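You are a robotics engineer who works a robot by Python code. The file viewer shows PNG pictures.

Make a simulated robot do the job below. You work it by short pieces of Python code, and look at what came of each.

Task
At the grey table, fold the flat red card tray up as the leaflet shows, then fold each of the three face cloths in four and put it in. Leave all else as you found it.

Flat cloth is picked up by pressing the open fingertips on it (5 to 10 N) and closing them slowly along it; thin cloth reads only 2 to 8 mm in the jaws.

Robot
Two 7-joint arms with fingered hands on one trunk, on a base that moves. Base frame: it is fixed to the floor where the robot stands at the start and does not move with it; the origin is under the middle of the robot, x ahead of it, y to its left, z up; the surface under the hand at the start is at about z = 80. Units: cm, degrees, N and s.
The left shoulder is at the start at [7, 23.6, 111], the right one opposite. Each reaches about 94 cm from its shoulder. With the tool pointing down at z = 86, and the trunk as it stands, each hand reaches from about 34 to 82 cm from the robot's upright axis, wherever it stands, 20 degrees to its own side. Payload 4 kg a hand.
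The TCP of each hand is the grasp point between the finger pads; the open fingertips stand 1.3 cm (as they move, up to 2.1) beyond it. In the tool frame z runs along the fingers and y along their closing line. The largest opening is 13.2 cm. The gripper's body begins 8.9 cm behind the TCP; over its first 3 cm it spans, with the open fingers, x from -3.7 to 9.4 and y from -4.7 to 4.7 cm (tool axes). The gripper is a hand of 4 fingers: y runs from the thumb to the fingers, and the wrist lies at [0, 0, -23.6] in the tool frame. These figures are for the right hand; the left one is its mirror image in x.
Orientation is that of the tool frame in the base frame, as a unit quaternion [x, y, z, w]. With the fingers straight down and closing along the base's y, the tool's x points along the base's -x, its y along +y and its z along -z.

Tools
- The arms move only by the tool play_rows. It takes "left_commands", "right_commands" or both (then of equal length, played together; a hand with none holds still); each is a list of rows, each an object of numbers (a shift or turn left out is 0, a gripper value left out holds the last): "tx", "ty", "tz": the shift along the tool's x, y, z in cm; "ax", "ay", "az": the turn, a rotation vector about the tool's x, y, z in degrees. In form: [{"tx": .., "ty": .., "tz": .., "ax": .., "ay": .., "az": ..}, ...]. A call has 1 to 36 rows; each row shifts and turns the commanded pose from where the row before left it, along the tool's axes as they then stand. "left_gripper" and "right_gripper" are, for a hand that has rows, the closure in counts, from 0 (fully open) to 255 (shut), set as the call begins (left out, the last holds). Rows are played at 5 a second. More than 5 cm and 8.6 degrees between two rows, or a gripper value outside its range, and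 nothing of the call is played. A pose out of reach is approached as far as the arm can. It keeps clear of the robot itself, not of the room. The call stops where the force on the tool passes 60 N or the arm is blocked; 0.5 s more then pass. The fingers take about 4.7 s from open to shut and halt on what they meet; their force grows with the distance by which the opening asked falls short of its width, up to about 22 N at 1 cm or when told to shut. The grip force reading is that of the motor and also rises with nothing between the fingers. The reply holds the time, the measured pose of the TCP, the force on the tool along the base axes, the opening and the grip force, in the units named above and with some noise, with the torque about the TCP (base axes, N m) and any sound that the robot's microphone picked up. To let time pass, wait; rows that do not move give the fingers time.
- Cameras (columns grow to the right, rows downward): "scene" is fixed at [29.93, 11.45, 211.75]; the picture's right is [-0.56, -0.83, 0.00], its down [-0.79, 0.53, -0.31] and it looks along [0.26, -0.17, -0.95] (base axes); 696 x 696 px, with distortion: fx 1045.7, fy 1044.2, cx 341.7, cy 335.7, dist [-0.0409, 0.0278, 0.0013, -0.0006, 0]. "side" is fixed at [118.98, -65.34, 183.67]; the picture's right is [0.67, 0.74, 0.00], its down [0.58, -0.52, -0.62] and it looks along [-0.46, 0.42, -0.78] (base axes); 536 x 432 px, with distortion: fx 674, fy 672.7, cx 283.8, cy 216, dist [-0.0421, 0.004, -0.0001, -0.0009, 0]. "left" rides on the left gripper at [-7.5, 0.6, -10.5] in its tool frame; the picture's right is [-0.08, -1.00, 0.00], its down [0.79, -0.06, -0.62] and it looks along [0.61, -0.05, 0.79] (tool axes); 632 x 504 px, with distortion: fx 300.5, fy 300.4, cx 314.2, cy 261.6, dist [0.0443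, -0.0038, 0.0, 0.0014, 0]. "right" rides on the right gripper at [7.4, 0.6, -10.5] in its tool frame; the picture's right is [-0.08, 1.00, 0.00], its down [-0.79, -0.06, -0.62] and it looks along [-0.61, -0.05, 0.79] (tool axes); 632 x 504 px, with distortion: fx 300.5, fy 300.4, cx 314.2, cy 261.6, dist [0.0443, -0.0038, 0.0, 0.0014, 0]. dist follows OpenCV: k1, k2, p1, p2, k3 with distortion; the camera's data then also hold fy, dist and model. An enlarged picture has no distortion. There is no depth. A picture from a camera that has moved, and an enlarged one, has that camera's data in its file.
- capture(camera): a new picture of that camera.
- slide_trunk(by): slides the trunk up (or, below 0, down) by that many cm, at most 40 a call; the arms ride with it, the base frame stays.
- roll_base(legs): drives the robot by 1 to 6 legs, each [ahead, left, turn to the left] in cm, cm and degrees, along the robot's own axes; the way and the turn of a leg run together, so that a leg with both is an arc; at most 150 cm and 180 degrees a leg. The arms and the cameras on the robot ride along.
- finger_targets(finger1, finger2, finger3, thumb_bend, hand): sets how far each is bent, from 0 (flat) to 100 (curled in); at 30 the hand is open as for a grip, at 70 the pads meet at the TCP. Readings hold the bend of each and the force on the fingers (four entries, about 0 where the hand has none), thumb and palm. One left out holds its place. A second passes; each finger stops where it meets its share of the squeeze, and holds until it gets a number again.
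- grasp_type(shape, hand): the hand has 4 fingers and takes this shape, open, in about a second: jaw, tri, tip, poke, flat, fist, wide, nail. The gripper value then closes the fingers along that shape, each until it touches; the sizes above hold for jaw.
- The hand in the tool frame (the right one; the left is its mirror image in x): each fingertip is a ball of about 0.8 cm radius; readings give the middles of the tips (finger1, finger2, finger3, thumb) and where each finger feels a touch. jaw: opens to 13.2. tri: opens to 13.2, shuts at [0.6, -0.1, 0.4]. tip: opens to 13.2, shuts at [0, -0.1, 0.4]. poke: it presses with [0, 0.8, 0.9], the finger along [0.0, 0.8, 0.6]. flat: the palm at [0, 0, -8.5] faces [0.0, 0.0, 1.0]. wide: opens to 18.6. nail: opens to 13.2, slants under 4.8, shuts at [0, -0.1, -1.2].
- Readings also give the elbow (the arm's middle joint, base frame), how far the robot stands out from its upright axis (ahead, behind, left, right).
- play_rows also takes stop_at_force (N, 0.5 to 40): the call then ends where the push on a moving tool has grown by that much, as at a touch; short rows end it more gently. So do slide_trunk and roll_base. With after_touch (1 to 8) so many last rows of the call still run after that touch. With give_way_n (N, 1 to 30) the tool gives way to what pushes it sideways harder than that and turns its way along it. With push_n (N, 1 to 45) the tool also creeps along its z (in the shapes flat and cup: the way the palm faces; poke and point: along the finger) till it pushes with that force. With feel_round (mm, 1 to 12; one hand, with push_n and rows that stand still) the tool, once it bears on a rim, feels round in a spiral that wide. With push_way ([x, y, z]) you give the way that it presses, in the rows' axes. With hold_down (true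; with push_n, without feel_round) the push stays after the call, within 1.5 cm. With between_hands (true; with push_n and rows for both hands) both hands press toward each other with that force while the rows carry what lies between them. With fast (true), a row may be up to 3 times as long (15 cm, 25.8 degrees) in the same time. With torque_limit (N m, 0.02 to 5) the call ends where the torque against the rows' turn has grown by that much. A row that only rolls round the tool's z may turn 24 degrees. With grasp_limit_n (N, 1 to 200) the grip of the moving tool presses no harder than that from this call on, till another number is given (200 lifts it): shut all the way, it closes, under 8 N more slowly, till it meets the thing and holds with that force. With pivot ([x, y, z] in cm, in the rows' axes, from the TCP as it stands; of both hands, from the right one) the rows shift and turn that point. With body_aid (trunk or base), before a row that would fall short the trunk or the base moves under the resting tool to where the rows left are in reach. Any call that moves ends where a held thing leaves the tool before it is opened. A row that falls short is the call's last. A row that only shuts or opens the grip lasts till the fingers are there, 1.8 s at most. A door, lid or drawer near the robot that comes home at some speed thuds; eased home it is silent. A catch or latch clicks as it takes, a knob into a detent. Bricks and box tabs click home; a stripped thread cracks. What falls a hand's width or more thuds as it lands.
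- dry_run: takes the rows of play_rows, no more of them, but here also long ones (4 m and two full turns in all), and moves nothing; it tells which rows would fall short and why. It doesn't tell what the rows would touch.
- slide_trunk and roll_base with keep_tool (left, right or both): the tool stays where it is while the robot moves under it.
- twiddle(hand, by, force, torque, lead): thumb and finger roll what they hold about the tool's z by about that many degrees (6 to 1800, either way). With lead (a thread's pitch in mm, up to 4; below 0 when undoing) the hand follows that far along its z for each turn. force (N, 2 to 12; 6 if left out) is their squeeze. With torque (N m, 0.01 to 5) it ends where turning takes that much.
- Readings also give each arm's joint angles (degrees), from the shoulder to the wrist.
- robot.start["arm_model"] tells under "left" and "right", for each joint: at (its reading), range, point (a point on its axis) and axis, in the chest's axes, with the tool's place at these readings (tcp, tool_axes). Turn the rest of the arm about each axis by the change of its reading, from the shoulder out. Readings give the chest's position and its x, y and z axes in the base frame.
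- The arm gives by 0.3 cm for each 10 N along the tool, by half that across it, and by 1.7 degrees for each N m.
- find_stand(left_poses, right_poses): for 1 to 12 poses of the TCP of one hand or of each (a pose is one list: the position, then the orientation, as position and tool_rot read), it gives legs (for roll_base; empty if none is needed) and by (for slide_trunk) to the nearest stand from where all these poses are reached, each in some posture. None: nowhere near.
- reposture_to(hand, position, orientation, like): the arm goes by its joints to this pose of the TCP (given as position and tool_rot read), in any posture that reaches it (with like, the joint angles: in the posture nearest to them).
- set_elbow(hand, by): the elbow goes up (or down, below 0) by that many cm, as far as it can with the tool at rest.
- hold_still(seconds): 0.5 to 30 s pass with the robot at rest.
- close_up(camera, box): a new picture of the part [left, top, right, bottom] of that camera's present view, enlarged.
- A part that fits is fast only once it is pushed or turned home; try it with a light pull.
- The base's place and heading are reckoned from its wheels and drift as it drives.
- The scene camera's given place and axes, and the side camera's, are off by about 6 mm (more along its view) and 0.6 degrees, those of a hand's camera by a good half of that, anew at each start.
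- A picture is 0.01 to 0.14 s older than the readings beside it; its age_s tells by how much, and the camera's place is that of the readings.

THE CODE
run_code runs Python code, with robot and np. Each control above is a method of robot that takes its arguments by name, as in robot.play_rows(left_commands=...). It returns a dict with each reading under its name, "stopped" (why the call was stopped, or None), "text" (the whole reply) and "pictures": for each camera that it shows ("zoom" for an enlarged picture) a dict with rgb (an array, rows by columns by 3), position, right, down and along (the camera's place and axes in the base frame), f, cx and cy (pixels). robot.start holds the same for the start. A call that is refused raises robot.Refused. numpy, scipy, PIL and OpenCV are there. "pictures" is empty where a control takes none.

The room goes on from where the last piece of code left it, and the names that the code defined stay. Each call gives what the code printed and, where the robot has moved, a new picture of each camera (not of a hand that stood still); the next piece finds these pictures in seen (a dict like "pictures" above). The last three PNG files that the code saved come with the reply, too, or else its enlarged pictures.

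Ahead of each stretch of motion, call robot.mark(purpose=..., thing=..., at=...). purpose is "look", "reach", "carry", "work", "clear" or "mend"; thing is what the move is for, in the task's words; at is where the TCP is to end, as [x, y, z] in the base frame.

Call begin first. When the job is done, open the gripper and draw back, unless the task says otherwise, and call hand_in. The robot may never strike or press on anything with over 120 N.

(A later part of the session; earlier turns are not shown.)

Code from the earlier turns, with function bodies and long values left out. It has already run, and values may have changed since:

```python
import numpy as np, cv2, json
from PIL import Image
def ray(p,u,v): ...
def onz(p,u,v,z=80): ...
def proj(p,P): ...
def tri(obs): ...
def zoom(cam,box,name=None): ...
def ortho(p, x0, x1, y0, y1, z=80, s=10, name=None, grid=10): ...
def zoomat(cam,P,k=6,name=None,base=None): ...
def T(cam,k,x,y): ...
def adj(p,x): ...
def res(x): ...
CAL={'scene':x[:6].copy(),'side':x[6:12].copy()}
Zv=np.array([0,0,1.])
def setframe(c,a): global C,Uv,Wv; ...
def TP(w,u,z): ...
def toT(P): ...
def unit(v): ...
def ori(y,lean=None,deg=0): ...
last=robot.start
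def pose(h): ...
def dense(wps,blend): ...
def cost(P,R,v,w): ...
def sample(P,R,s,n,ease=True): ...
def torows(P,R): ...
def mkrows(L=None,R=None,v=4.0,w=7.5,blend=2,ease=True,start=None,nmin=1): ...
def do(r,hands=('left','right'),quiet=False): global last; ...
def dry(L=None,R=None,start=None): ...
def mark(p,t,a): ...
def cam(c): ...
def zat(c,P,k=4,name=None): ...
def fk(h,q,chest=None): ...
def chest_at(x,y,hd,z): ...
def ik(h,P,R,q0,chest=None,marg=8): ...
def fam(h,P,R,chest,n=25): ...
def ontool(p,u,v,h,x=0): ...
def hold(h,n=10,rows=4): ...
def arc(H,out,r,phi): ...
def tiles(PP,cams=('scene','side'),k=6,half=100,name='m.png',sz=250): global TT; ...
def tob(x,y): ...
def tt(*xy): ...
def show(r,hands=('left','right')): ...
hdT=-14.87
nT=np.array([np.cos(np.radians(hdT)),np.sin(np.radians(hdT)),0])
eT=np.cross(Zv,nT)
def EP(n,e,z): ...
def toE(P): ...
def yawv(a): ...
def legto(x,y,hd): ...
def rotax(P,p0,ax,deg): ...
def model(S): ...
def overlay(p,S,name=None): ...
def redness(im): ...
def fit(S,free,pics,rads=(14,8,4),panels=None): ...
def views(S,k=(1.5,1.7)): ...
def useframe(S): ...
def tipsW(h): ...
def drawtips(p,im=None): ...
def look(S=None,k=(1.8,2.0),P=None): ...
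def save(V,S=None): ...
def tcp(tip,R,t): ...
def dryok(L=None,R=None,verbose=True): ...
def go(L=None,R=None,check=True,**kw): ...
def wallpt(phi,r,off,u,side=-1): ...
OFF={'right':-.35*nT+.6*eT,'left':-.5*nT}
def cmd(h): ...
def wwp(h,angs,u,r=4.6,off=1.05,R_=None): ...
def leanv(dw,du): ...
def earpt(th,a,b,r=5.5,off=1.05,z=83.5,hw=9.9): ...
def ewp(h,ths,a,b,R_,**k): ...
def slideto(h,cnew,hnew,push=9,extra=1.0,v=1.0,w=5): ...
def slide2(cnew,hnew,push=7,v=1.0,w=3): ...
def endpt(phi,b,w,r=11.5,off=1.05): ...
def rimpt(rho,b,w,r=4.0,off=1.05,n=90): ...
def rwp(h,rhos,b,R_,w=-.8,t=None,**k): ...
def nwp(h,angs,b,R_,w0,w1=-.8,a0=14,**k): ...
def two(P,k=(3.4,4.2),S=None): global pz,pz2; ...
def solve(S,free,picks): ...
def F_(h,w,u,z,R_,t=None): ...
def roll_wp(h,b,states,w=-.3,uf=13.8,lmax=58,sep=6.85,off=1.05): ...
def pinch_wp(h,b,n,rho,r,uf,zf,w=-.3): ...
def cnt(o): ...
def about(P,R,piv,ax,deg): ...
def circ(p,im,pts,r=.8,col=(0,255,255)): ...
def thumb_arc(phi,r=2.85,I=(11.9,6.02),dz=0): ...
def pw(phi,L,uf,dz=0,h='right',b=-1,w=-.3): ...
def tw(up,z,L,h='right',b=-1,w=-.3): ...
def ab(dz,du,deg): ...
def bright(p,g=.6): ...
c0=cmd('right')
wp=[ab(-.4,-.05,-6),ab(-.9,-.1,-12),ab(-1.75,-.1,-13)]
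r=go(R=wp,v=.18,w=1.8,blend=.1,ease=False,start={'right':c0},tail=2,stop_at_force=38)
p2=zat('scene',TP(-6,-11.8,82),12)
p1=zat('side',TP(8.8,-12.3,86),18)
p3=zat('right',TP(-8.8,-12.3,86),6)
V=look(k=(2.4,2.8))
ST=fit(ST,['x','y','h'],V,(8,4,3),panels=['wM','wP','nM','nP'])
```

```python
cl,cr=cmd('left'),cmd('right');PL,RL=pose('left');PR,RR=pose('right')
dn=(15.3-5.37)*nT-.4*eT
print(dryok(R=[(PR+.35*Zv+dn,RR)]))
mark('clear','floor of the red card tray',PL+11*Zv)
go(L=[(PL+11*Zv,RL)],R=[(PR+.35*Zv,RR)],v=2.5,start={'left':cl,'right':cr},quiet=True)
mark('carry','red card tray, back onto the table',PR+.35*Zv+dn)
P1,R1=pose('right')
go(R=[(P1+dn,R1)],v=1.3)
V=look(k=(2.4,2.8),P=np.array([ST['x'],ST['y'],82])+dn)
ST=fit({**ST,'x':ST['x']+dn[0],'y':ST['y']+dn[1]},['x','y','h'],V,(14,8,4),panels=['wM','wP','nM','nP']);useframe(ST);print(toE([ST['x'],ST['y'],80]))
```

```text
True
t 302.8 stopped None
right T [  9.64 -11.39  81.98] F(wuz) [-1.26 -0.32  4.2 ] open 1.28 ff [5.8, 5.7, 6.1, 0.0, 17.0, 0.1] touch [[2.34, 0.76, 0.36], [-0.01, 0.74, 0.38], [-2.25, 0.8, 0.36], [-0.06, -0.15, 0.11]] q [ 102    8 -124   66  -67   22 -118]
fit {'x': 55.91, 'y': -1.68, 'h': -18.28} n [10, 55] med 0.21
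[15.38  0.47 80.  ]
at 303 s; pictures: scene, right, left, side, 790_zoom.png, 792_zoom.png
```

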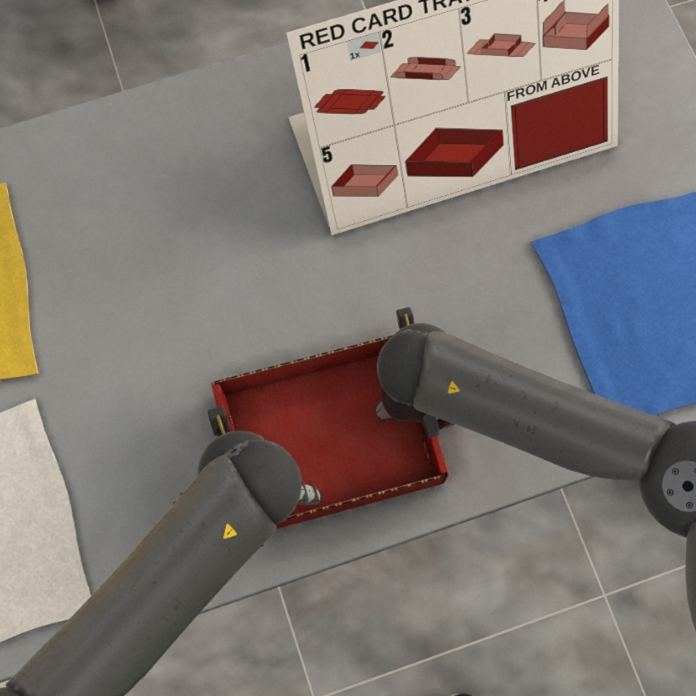

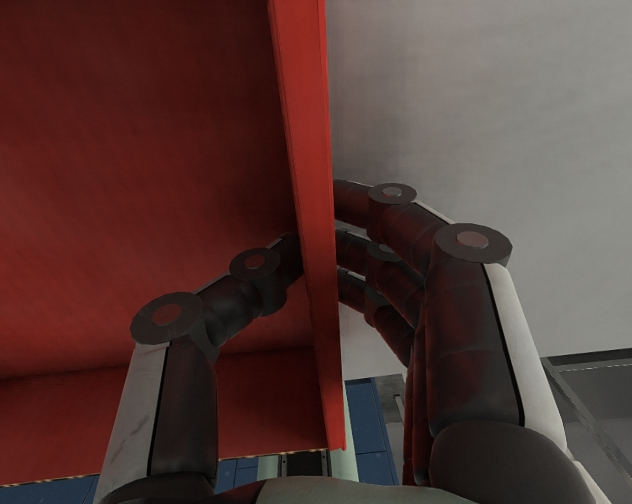

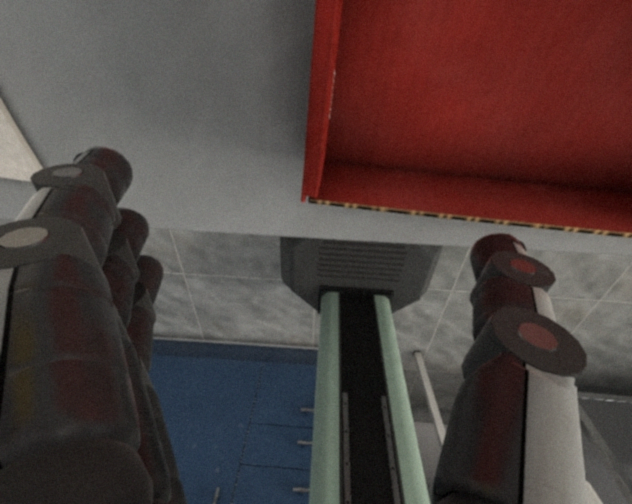

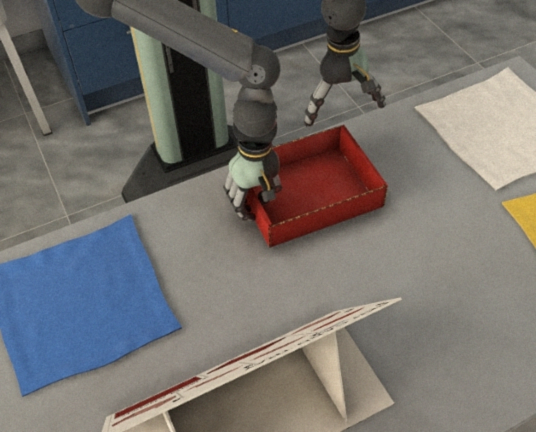

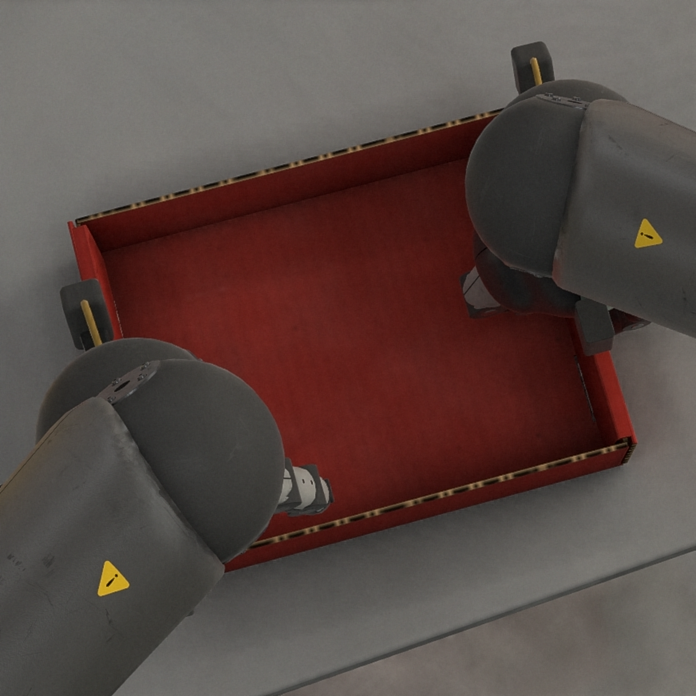

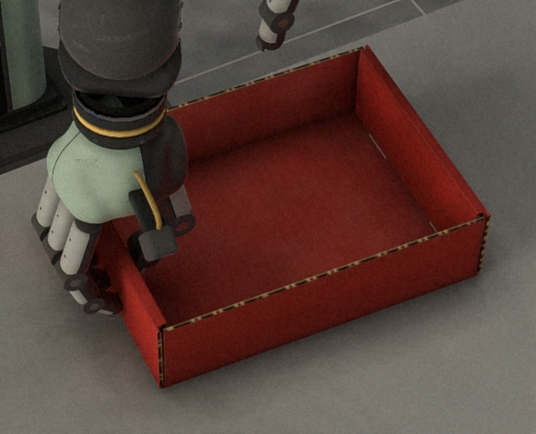

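```python
ZTab=79.75
def eortho(p,n0,n1,e0,e1,z=80,s=16,grid=5):
    H=int((n1-n0)*s);W=int((e1-e0)*s)
    N,E=np.meshgrid(n1-(np.arange(H)+.5)/s,e1-(np.arange(W)+.5)/s,indexing='ij')
    X=np.array(EP(0,0,z))[None]+N.ravel()[:,None]*nT+E.ravel()[:,None]*eT
    uv=proj(p,X).astype(np.float32)
    im=cv2.remap(p['rgb'],uv[:,0].reshape(H,W),uv[:,1].reshape(H,W),cv2.INTER_CUBIC)
    if grid:
        for n in np.arange(np.ceil(n0/grid)*grid,n1,grid):
            r=int((n1-n)*s);im[r:r+1,::4]=(255,255,255);cv2.putText(im,str(int(n)),(2,r-2),0,.4,(255,255,0),1)
        for e in np.arange(np.ceil(e0/grid)*grid,e1,grid):
            c=int((e1-e)*s);im[::4,c:c+1]=(255,255,255);cv2.putText(im,str(int(e)),(c+2,12),0,.4,(255,255,0),1)
    return im
def sv(im,name): Image.fromarray(im).save(name)
pb=zat('side',EP(18,-48,80),2.0)
sv(eortho(pb,-2,38,-68,-28,z=80.1),'a.png')
pc=zat('scene',EP(18,-44,80),2.5)
sv(eortho(pc,-2,38,-68,-28,z=80.1),'b.png')
def C_(n,e,z,lean=0,y=None,lv=None): return (np.array(EP(n,e,z)),ori(-nT if y is None else y,-nT if lv is None else lv,lean))
def shifted(wps,bn,be):
    b=toE([*last['robot x, y, heading'][:2],0]);d=(bn-b[0])*nT+(be-b[1])*eT
    return [(p-d,r) for p,r in wps]
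for bn in(-36,-38,-40):
  for be in (-44,):
    L=[C_(22,-36.8,96),C_(30.5,-36.8,81.3),C_(26,-36.8,91),C_(17,-36.8,93,20),C_(5,-36.8,83,45),C_(1,-36.8,86,45)]
    R=[(p-22*eT,r) for p,r in L]
    print(bn,be,dryok(L=shifted(L,bn,be),R=shifted(R,bn,be)))
```

```text
["left hand would fall short: row 6 (row 6: the arm would meet the robot's body; short by 4.9 cm and 0.0 degrees; the last pose is in reach with the trunk moved by 5.0 cm; with body_aid the robot looks for a place from which the rows are in reach)", 'right hand would fall short: row 5, 6 (row 5: joint 4, 5 at its end (1 is at the shoulder); short by 3.0 cm and 5.0 degrees; the last pose is in reach with the trunk moved by 10.0 cm; with body_aid the robot looks for a place from which the rows are in reach)']
-36 -44 False
["left hand would fall short: row 6 (row 6: the arm would meet the robot's body; short by 2.4 cm and 0.0 degrees; the last pose is in reach with the trunk moved by 5.0 cm; with body_aid the robot looks for a place from which the rows are in reach)", 'right hand would fall short: row 6 (row 6: joint 3, 4, 5 at its end (1 is at the shoulder); short by 4.5 cm and 0.0 degrees; the last pose is in reach with the trunk moved by 10.0 cm; with body_aid the robot looks for a place from which the rows are in reach)']
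-38 -44 False
['right hand would fall short: row 6 (row 6: joint 4, 5 at its end (1 is at the shoulder); short by 3.0 cm and 0.0 degrees; the last pose is in reach with the trunk moved by 5.0 cm; with body_aid the robot looks for a place from which the rows are in reach)']
-40 -44 False
at 303 s; pictures: scene, side, a.png, b.png
```

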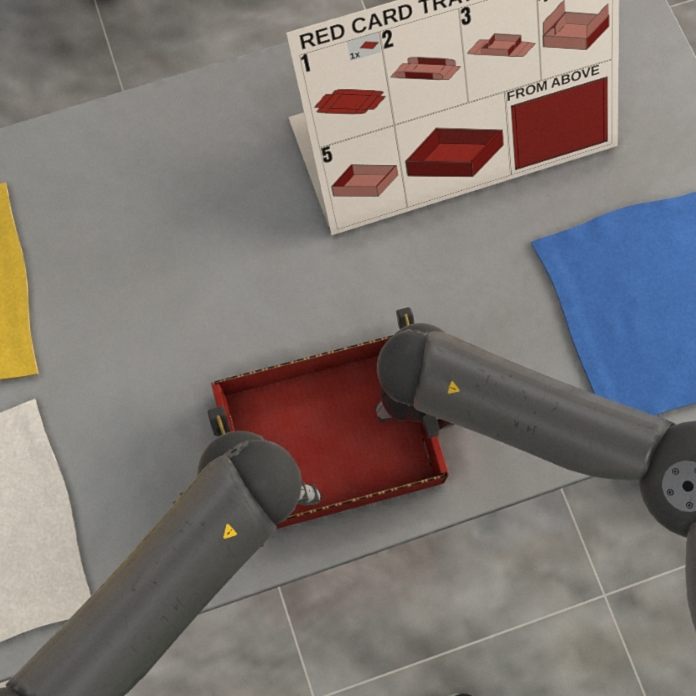

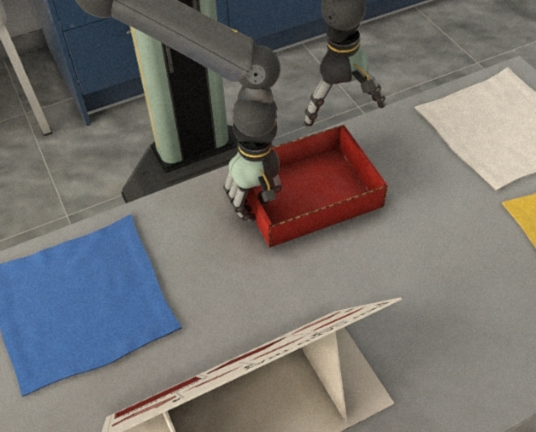

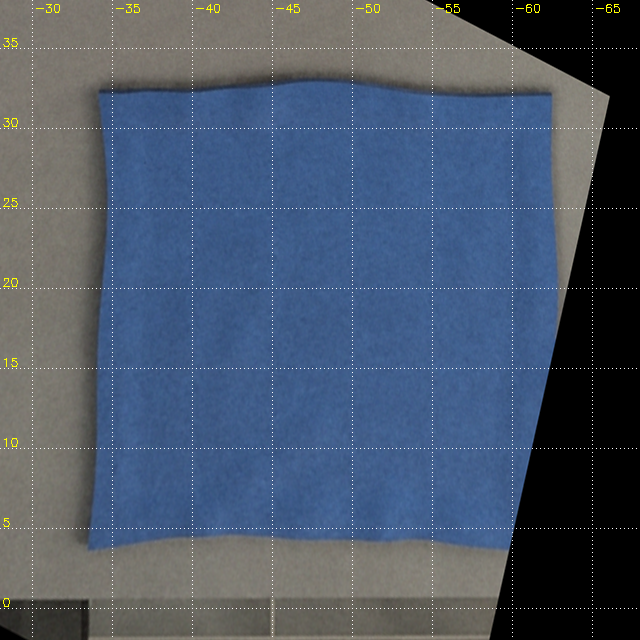

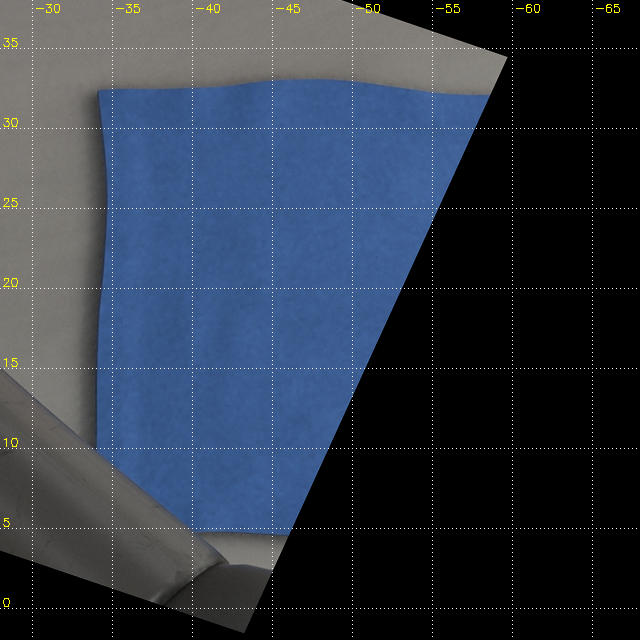

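```python
bn,be=-41.5,-46
L=[C_(22,-36.6,96),C_(30.8,-36.6,81.3),C_(26,-36.6,91),C_(17,-36.6,93,20),C_(5,-36.6,83,45),C_(1.5,-36.6,86,45)]
R=[(p-23.3*eT,r) for p,r in L]
print(dryok(L=shifted(L,bn,be),R=shifted(R,bn,be)))
PR,RR=pose('right')
mark('clear','red card tray',PR+10*Zv)
go(R=[(PR+.05*Zv,RR)],right_gripper=cnt(6),tail=2,quiet=True)
Lp=shifted([C_(27,-36.6,94)],bn,be);Rp=shifted([C_(27,-59.9,94)],bn,be)
go(L=Lp,R=[(PR+8.5*Zv,RR)]+Rp,v=3,w=7,blend=2,left_gripper=cnt(6),quiet=True)
two(TP(0,0,83),k=(2.6,3))
B=EP(bn,be,0);mark('reach','far edge of the blue face cloth',EP(27,-48,94))
r=do(robot.roll_base(legs=[legto(B[0],B[1],hdT)]))
print(last['robot x, y, heading'],toE(pose('left')[0]),toE(pose('right')[0]))
```

```text
['left hand would fall short: row 2 (row 2: joint 3 at its end (1 is at the shoulder); short by 2.2 cm and 0.0 degrees; another posture of the arm reaches the last pose; with body_aid the robot looks for a place from which the rows are in reach)', 'right hand would fall short: row 2, 6 (row 2: joint 3 at its end (1 is at the shoulder); short by 0.9 cm and 0.0 degrees; the last pose is in reach with the trunk moved by 5.0 cm; with body_aid the robot looks for a place from which the rows are in reach)']
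False
t 313.9 stopped None
left T [ 13.81 -36.78  94.06] F(wuz) [ 0.09  0.03 -0.2 ] open 5.94 ff [0.0, 0.0, 0.0, 0.1, 0.1, 0.1] touch None q [ 109   -1 -129   46  -75   41  -44]
right T [ 15.28 -60.09  93.9 ] F(wuz) [ 0.06  0.13 -0.1 ] open 5.98 ff [0.1, 0.0, 0.0, 0.1, 0.1, 0.0] touch None q [ 110    5 -127   49  -76   37  -48]
[-11.27, -32.39, -14.8] [ 26.98 -37.07  94.06] [ 27.05 -60.42  93.9 ]
at 314 s; pictures: scene, right, left, side, a.png, b.png
```

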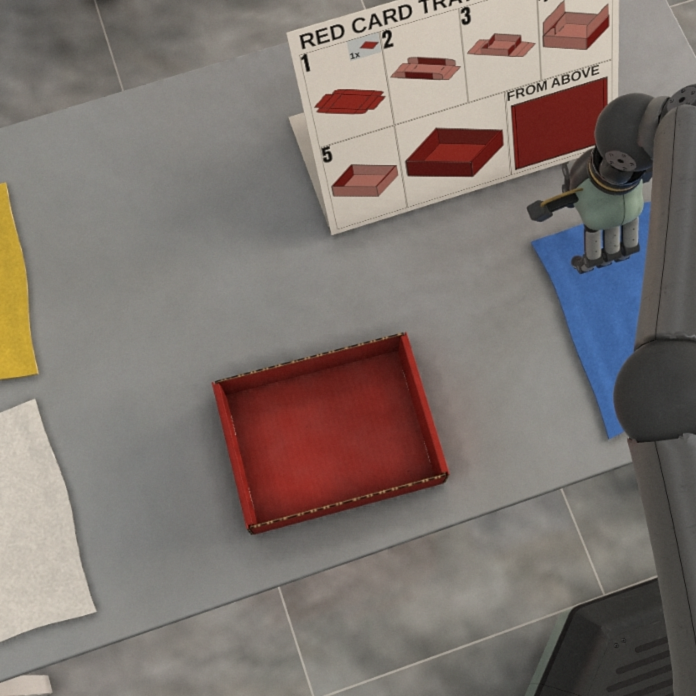

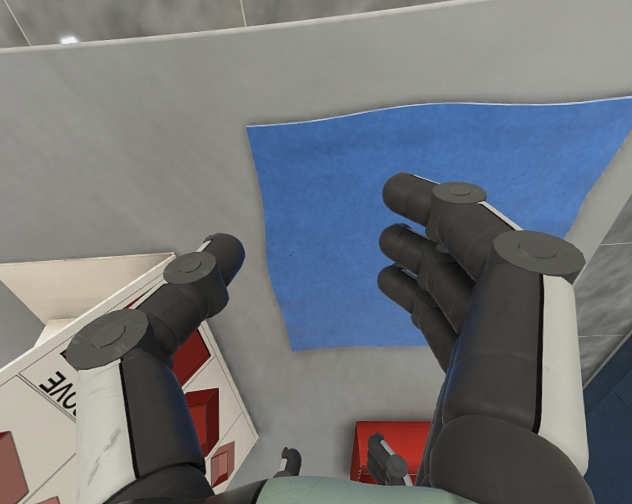

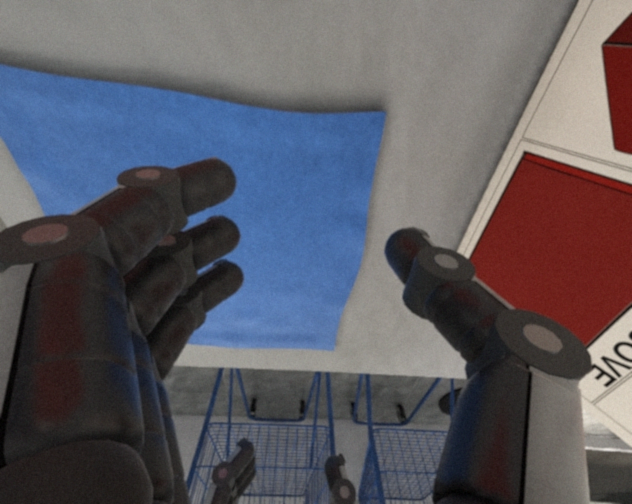

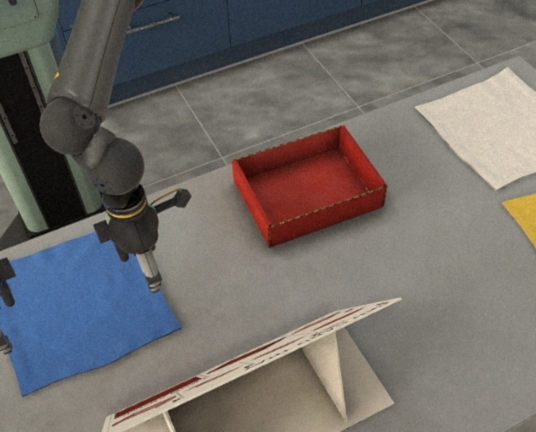

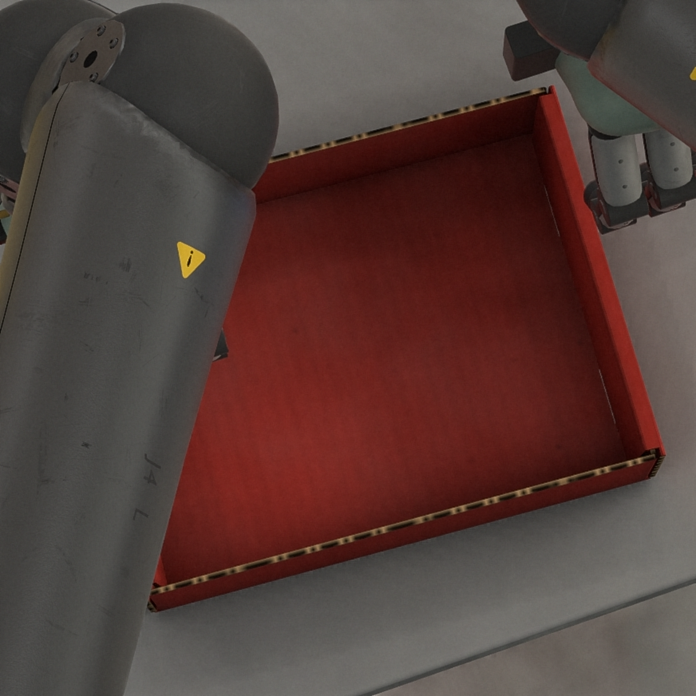

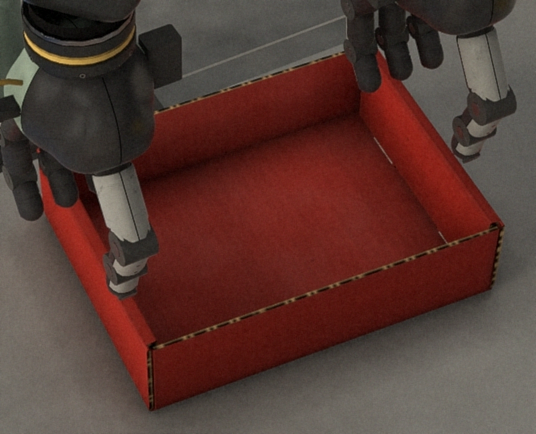

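```python
print(CAL.keys())
pl,pr=cam('left'),cam('right')
sv(eortho(pl,-2,38,-68,-28,z=80.1),'a.png');sv(eortho(pr,-2,38,-68,-28,z=80.1),'b.png')
print('L',toE(onz(pl,385,111,80.1)),toE(onz(pl,335,349,80.1)),'R',toE(onz(pr,247,126,80.1)),toE(onz(pr,292,351,80.1)))
for n0 in (29,30):
    L=[C_(n0,-36.6,81.3),C_(26,-36.6,91),C_(17,-36.6,93,20),C_(5,-36.6,83,45),C_(2.5,-36.6,86,45)]
    R=[(p-23.3*eT,r) for p,r in L]
    print(n0,dryok(L=L,R=R))
print(last['chest position'],robot.start['arm_model']['left']['joints'] if 'joints' in robot.start['arm_model']['left'] else robot.start['arm_model']['left'])
```

```text
dict_keys(['scene', 'side'])
L [ 32.07 -34.28  80.1 ] [ 31.89 -63.23  80.1 ] R [ 31.99 -62.17  80.1 ] [ 32.07 -33.98  80.1 ]
['right hand would fall short: row 5 (row 5: joint 4, 5 at its end (1 is at the shoulder); short by 0.4 cm and 0.0 degrees; the last pose is in reach with the trunk moved by 5.0 cm; with body_aid the robot looks for a place from which the rows are in reach)']
29 False
['right hand would fall short: row 5 (row 5: joint 4, 5 at its end (1 is at the shoulder); short by 0.4 cm and 0.0 degrees; the last pose is in reach with the trunk moved by 5.0 cm; with body_aid the robot looks for a place from which the rows are in reach)']
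30 False
[-10.75, -32.45, 117.64] {'at': [139.27, 38.71, -124.07, 122.89, -69.72, 30.95, -102.09], 'range': [[-66.0, 170.0], [-23.0, 147.0], [-147.0, 147.0], [2.0, 144.0], [-84.0, 84.0], [-115.0, 115.0], [-172.0, 172.0]], 'point': [[6.65, 16.25, 0.05], [6.65, 23.58, 0.04], [11.94, 30.09, 6.22], [26.67, 43.27, 20.73], [39.52, 19.1, 14.02], [43.47, 19.91, 7.28], [43.47, 19.91, 1.78]], 'axis': [[0.0, -1.0, 0.0002], [-0.7598, 0.0001, 0.6501], [-0.5073, -0.6255, -0.5928], [0.4016, 0.437, -0.8048], [-0.84, -0.1743, -0.5138], [-0.203, 0.9792, -0.0002], [0.0005, 0.0003, 1.0]], 'slides': [False, False, False, False, False, False, False], 'tcp': [43.46, 19.91, -16.35], 'tool_axes': [[-1.0, 0.0066, 0.0005], [0.0066, 1.0, -0.0004], [-0.0005, -0.0003, -1.0]]}
at 314 s; pictures: scene, side, a.png, b.png
```

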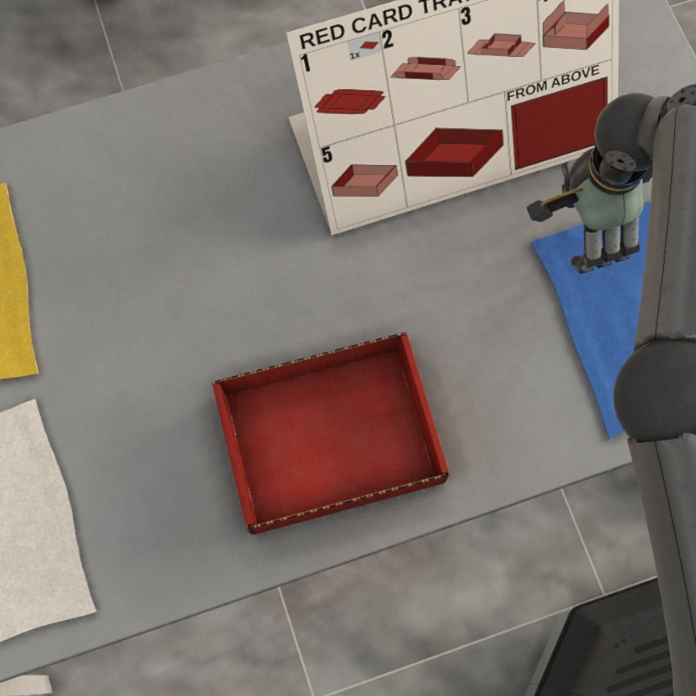

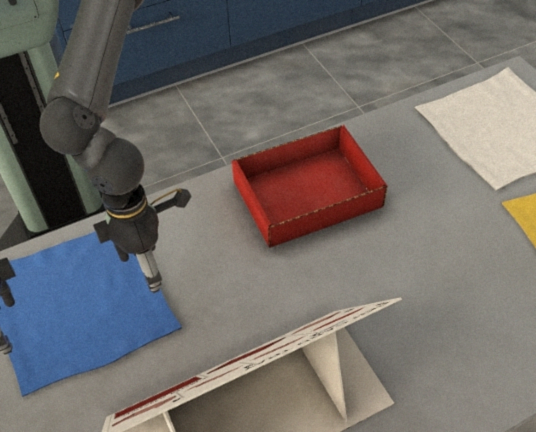

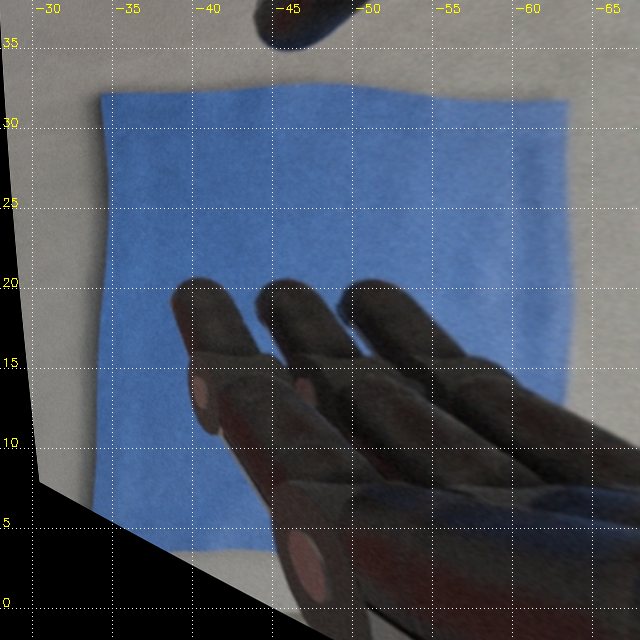

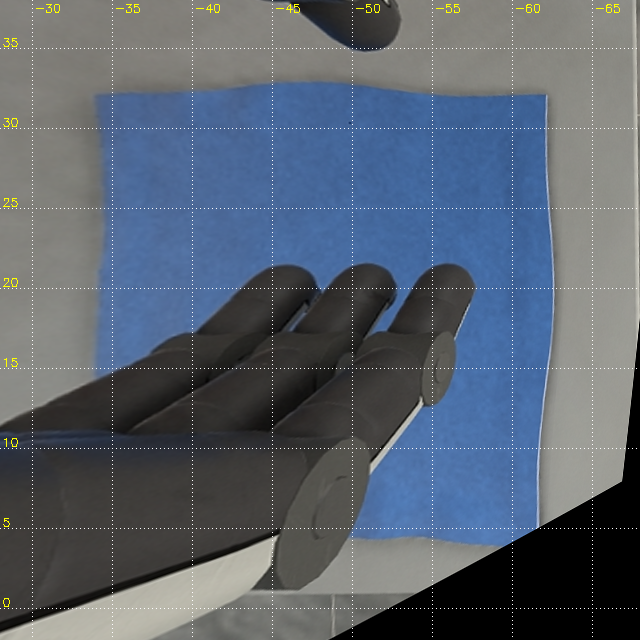

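```python
def showE(r,hands=('left','right')):
    print('t',r.get('clock'),'stopped',r['stopped'])
    for h in hands:
        if h+'_position' in r: print(h,'E',toE(r[h+'_position']),'F(nez)',np.round([np.array(r[h+'_force'])@a for a in(nT,eT,Zv)],1),'open',r[h+'_opening'],'grip',r[h+'_grip_force'],'bend',r[h+'_bend'],'ff',r[h+'_finger forces'],'touch',r.get(h+'_touch'),'q',np.round(r[h+'_joint angles']).astype(int))
    for l in r['text'].split('\n'):
        if not l.startswith(('left','right','clock','trunk travel','robot x','stands out','chest','stopped')): print('  |',l)
show=showE
eL,eR=-36.9,-59.5
mark('reach','far corners of the blue face cloth',EP(29.2,eL,81.5))
go(L=[C_(29.2,eL,86),C_(29.2,eL,82.1)],R=[C_(29.2,eR,86),C_(29.2,eR,82.1)],v=2.2,blend=1.5,quiet=True)
still=lambda n:[{'tx':0}]*n
r=do(robot.play_rows(left_commands=still(4),right_commands=still(4),push_n=7))
zat('left',pose('left')[0]-1.5*Zv,2,'a.png');zat('right',pose('right')[0]-1.5*Zv,2,'b.png');zat('side',EP(29,eL,81),7,'c.png');
```

```text
t 318.0 stopped None
left E [ 29.14 -36.81  81.42] F(nez) [-0.1 -1.5  5.6] open 5.94 grip 0.0 bend [52.0, 52.0, 52.0, 52.0] ff [0.1, 0.0, 0.1, 0.0, 0.0, 0.1] touch None q [  94   -8 -140   29  -63   45  -43]
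right E [ 29.17 -59.4   81.19] F(nez) [0.4 1.6 5.5] open 5.95 grip 0.0 bend [52.0, 52.0, 52.0, 52.0] ff [0.1, 0.0, 0.0, 0.0, 0.1, 0.0] touch None q [  94   -4 -136   31  -65   41  -47]
at 318 s; pictures: scene, right, left, side, a.png, b.png, c.png
```

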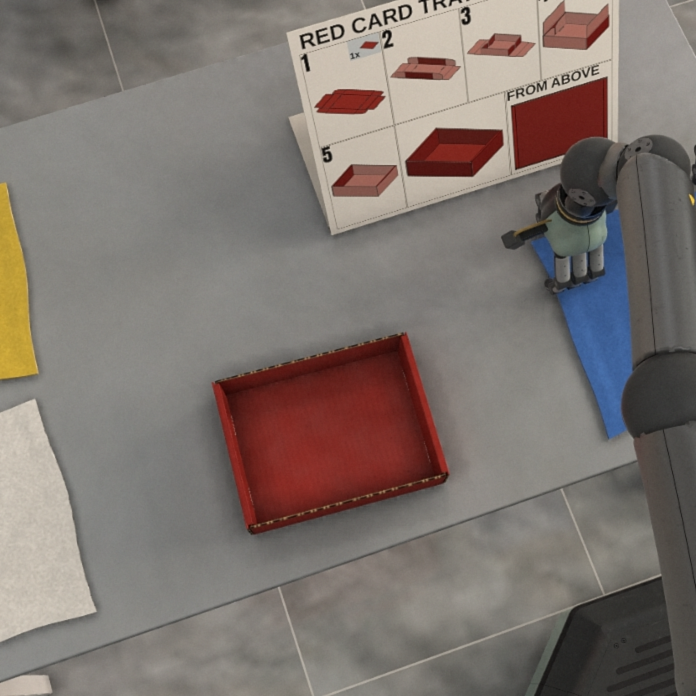

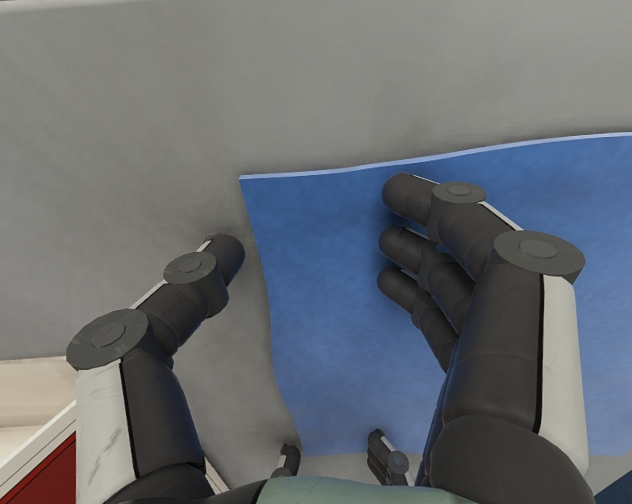

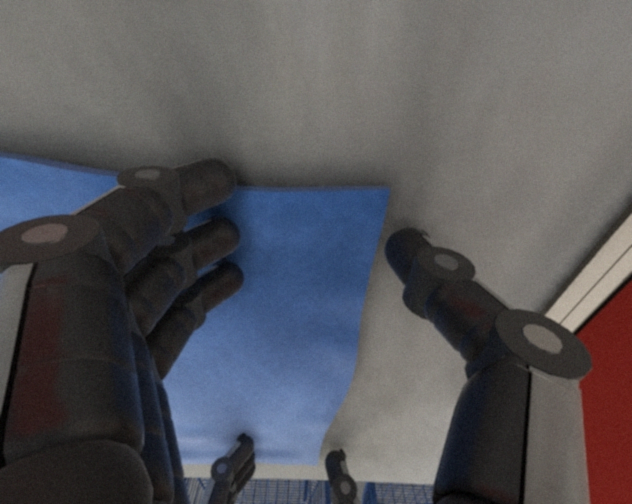

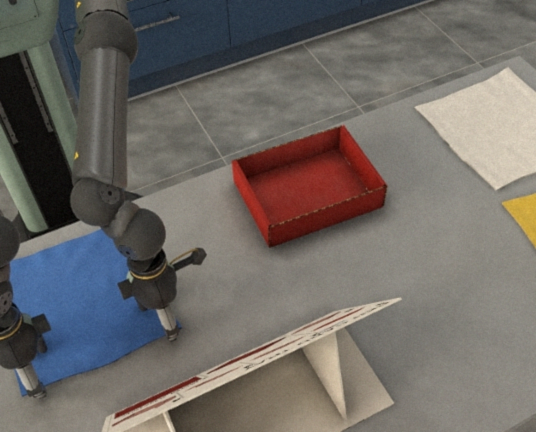

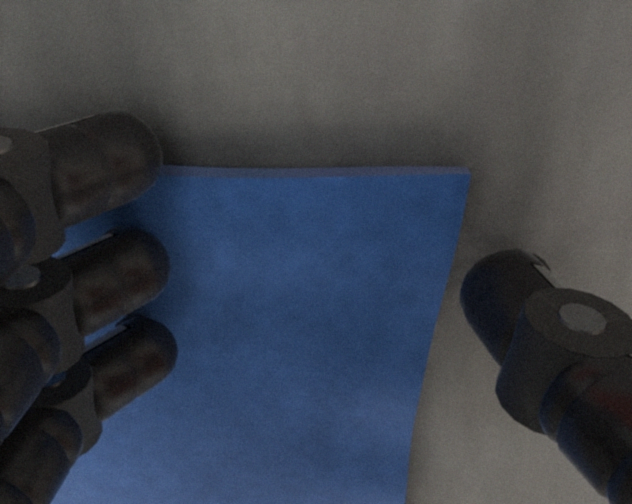

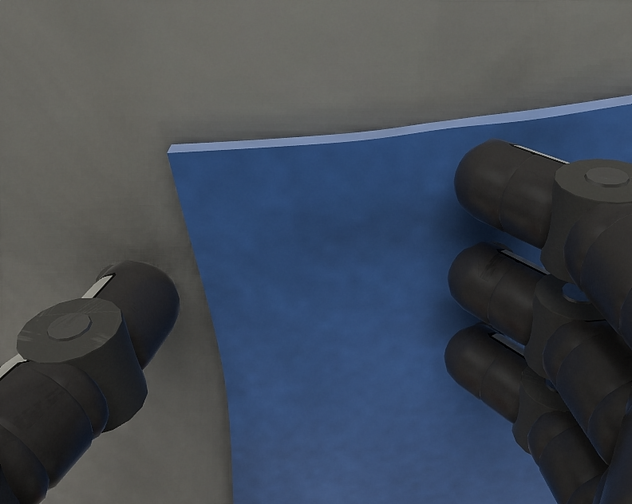

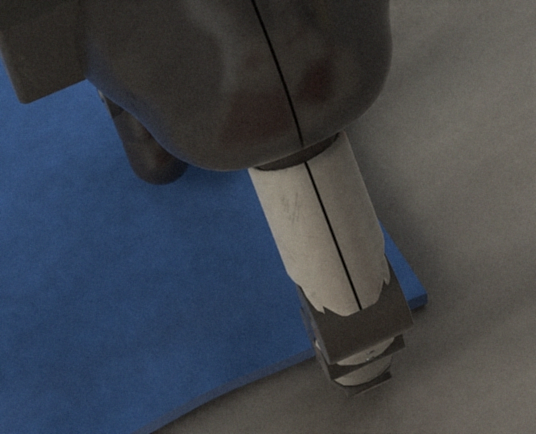

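```python
mark('work','far corners of the blue face cloth: pinch',pose('left')[0])
r=do(robot.play_rows(left_commands=still(8),right_commands=still(8),push_n=7,left_gripper=255,right_gripper=255,grasp_limit_n=7))
zat('left',pose('left')[0]-1.0*Zv,2,'a.png');zat('right',pose('right')[0]-1.0*Zv,2,'b.png');zat('side',EP(29,eL-3,81),6,'c.png');
```

```text
t 323.1 stopped None
left E [ 29.17 -36.86  81.47] F(nez) [-0.8 -0.9  6.7] open 0.0 grip 7.2 bend [74.0, 67.0, 71.0, 70.0] ff [0.0, 0.0, 0.0, 0.0, 0.1, 0.0] touch None q [  94   -8 -140   29  -63   45  -43]
right E [ 29.14 -59.32  81.21] F(nez) [0.1 2.1 7.2] open 0.0 grip 7.2 bend [71.0, 67.0, 71.0, 70.0] ff [0.0, 0.0, 0.0, 0.0, 0.0, 0.0] touch None q [  94   -3 -136   32  -65   40  -47]
at 323 s; pictures: scene, right, left, side, a.png, b.png, c.png
```

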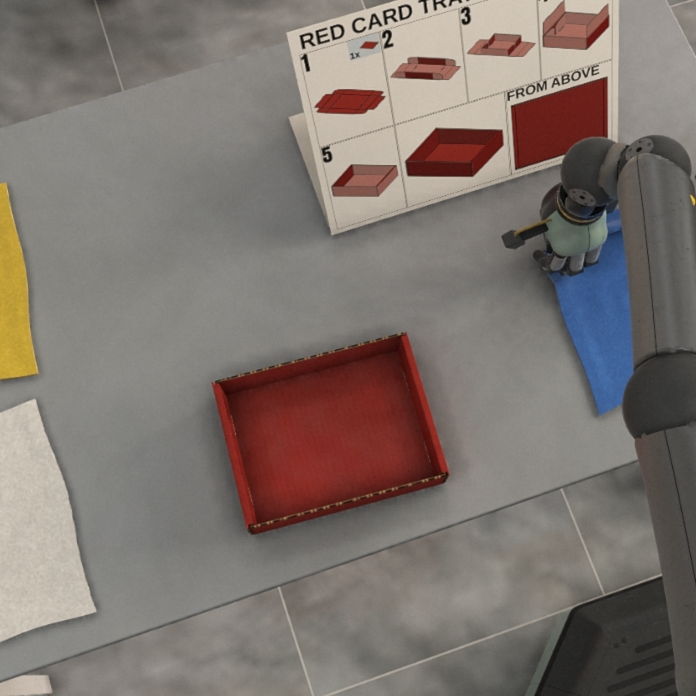

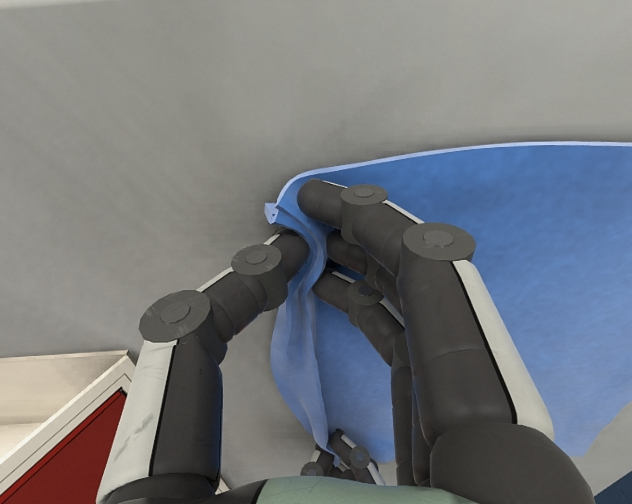

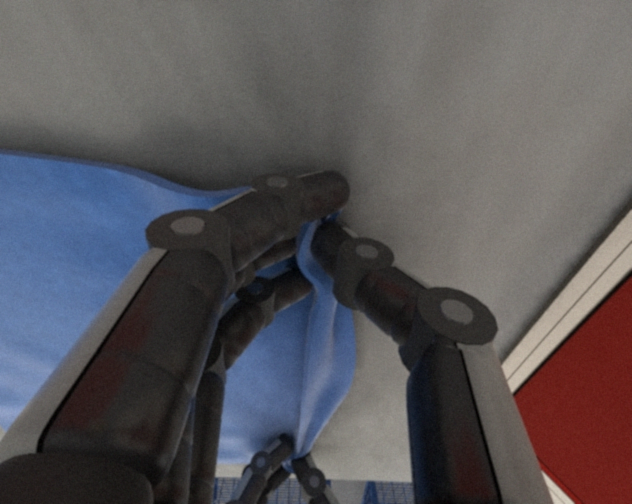

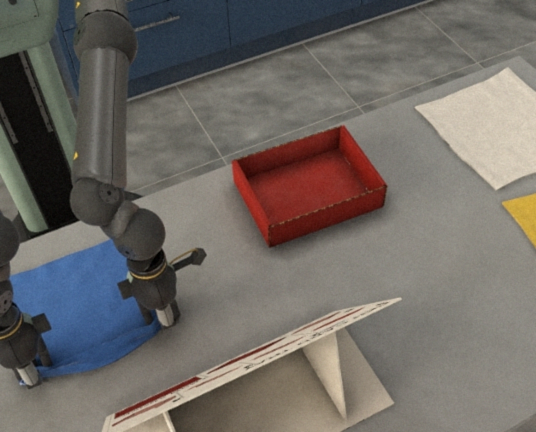

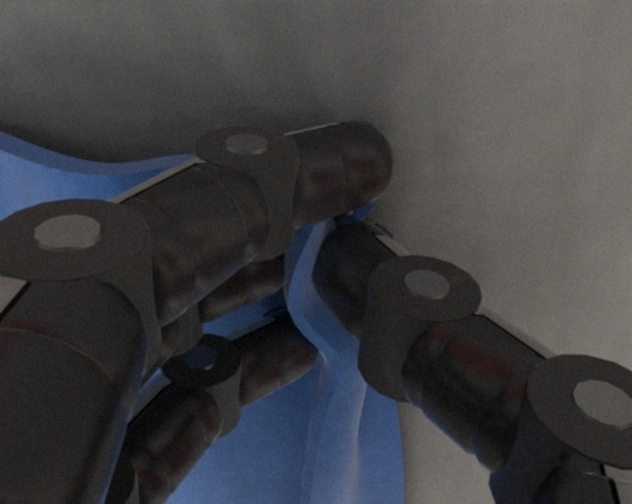

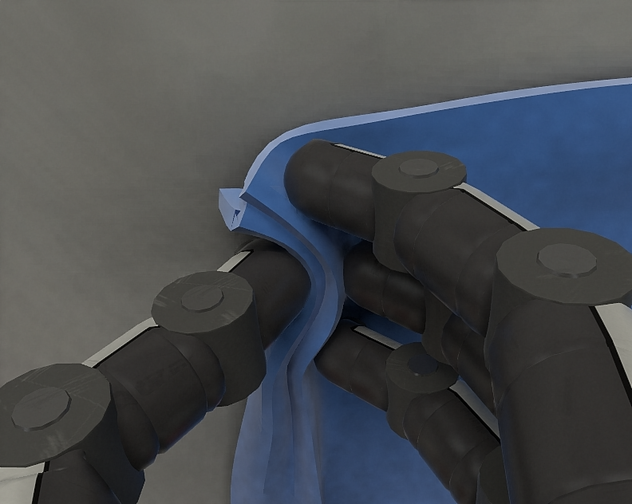

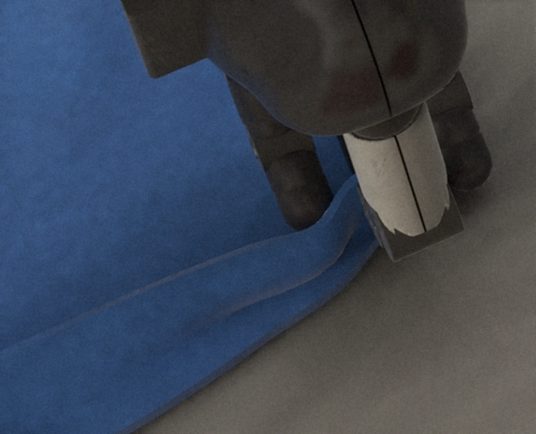

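```python
eL,eR=-36.85,-59.35
wL=[C_(28.6,eL,84.2,4),C_(25.5,eL,88,14),C_(21,eL,89.5,25)]
wR=[(p+(eR-eL)*eT,r) for p,r in wL]
mark('work','blue face cloth: first fold',wL[-1][0])
r=go(L=wL,R=wR,v=1.3,w=4,blend=1.5,grasp_limit_n=16,left_gripper=255,right_gripper=255)
zat('right',pose('right')[0]-3*Zv,1.6,'a.png');zat('side',EP(20,-48,84),2.6,'b.png');zat('left',pose('left')[0]-3*Zv,1.6,'c.png');
```

```text
t 325.9 stopped None
left E [ 20.88 -36.93  89.23] F(nez) [ 0.3 -2.7 -0.1] open 0.0 grip 15.6 bend [77.0, 67.0, 72.0, 70.0] ff [0.0, 0.1, 0.0, 0.0, 0.0, 0.0] touch None q [ 108   22 -114  100  -65  -11  -14]
right E [ 20.85 -59.29  89.25] F(nez) [-0.2  4.  -0.2] open 0.0 grip 16.1 bend [73.0, 67.0, 72.0, 70.0] ff [0.0, 0.0, 0.0, 0.0, 0.0, 0.1] touch None q [ 109   28 -115  103  -63  -11  -17]
at 326 s; pictures: scene, right, left, side, a.png, b.png, c.png
```

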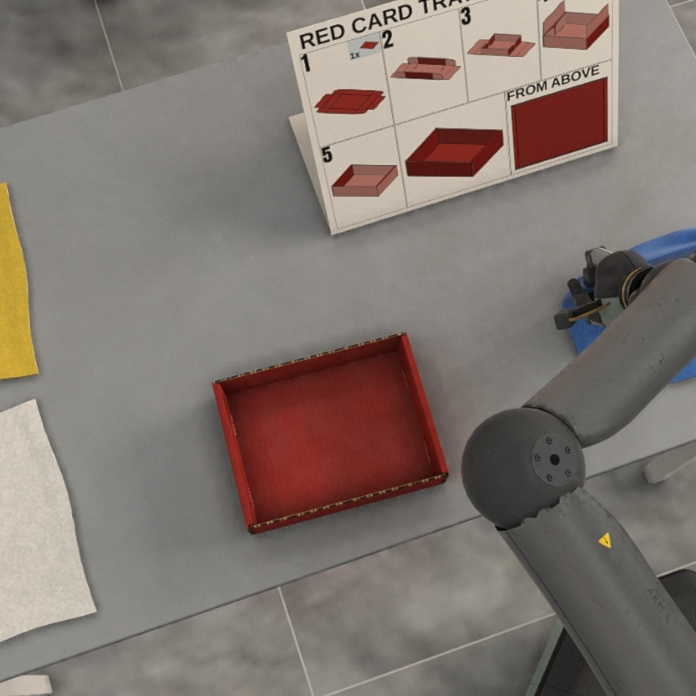

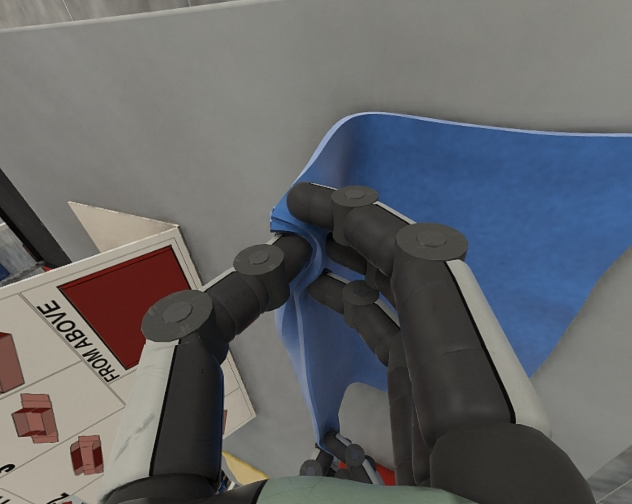

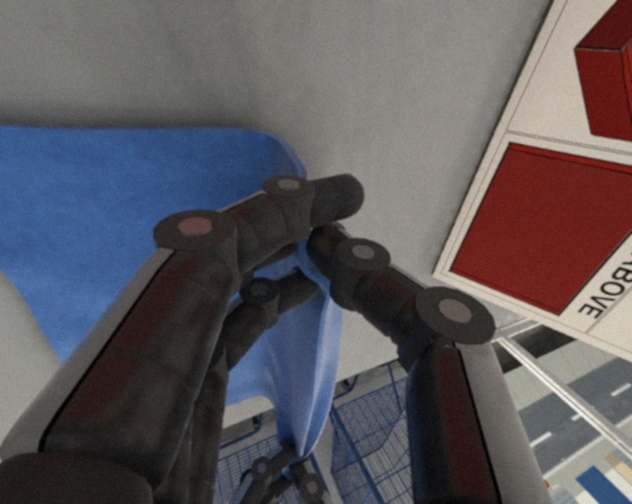

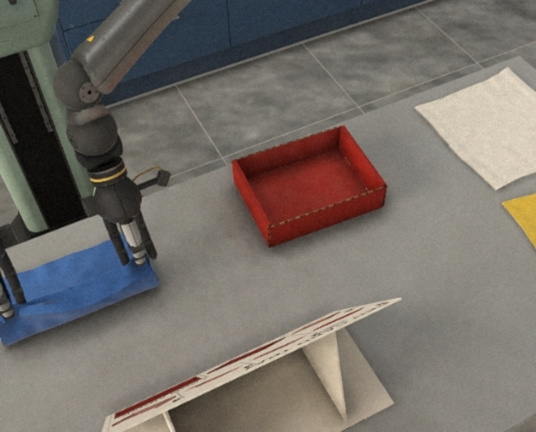

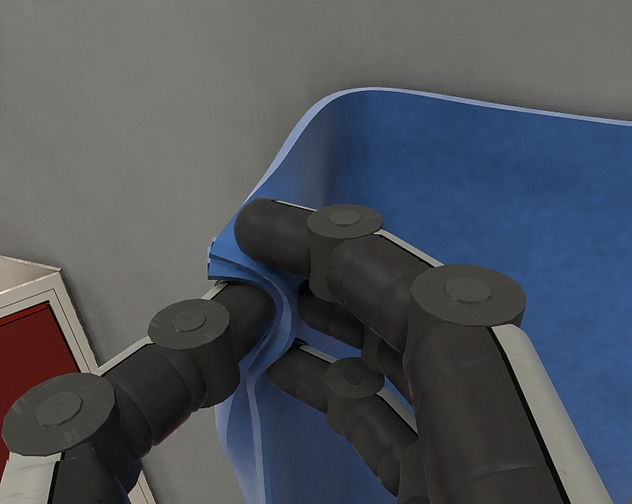

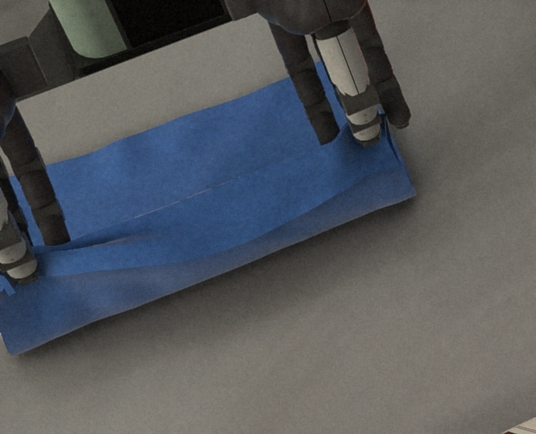

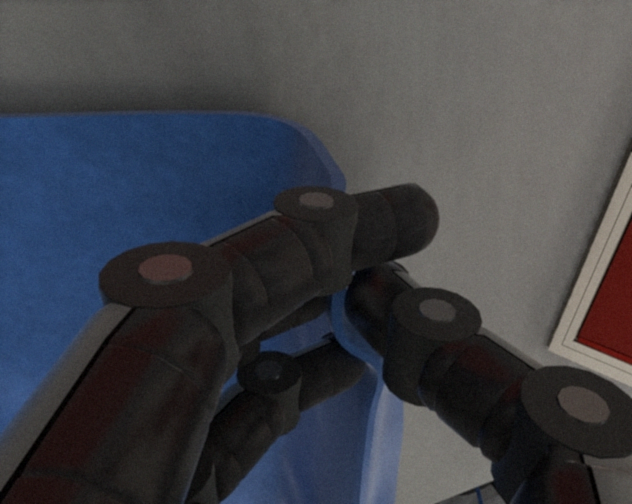

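```python
pb=zat('side',EP(18,-48,80),2.0);pr=cam('right');pl=cam('left')
sv(eortho(pb,-2,38,-68,-28,z=80.1),'a.png');sv(eortho(pr,-2,38,-68,-28,z=80.1),'b.png');sv(eortho(pl,-2,38,-68,-28,z=80.1),'c.png')
```

```text
at 326 s; pictures: a.png, b.png, c.png
```

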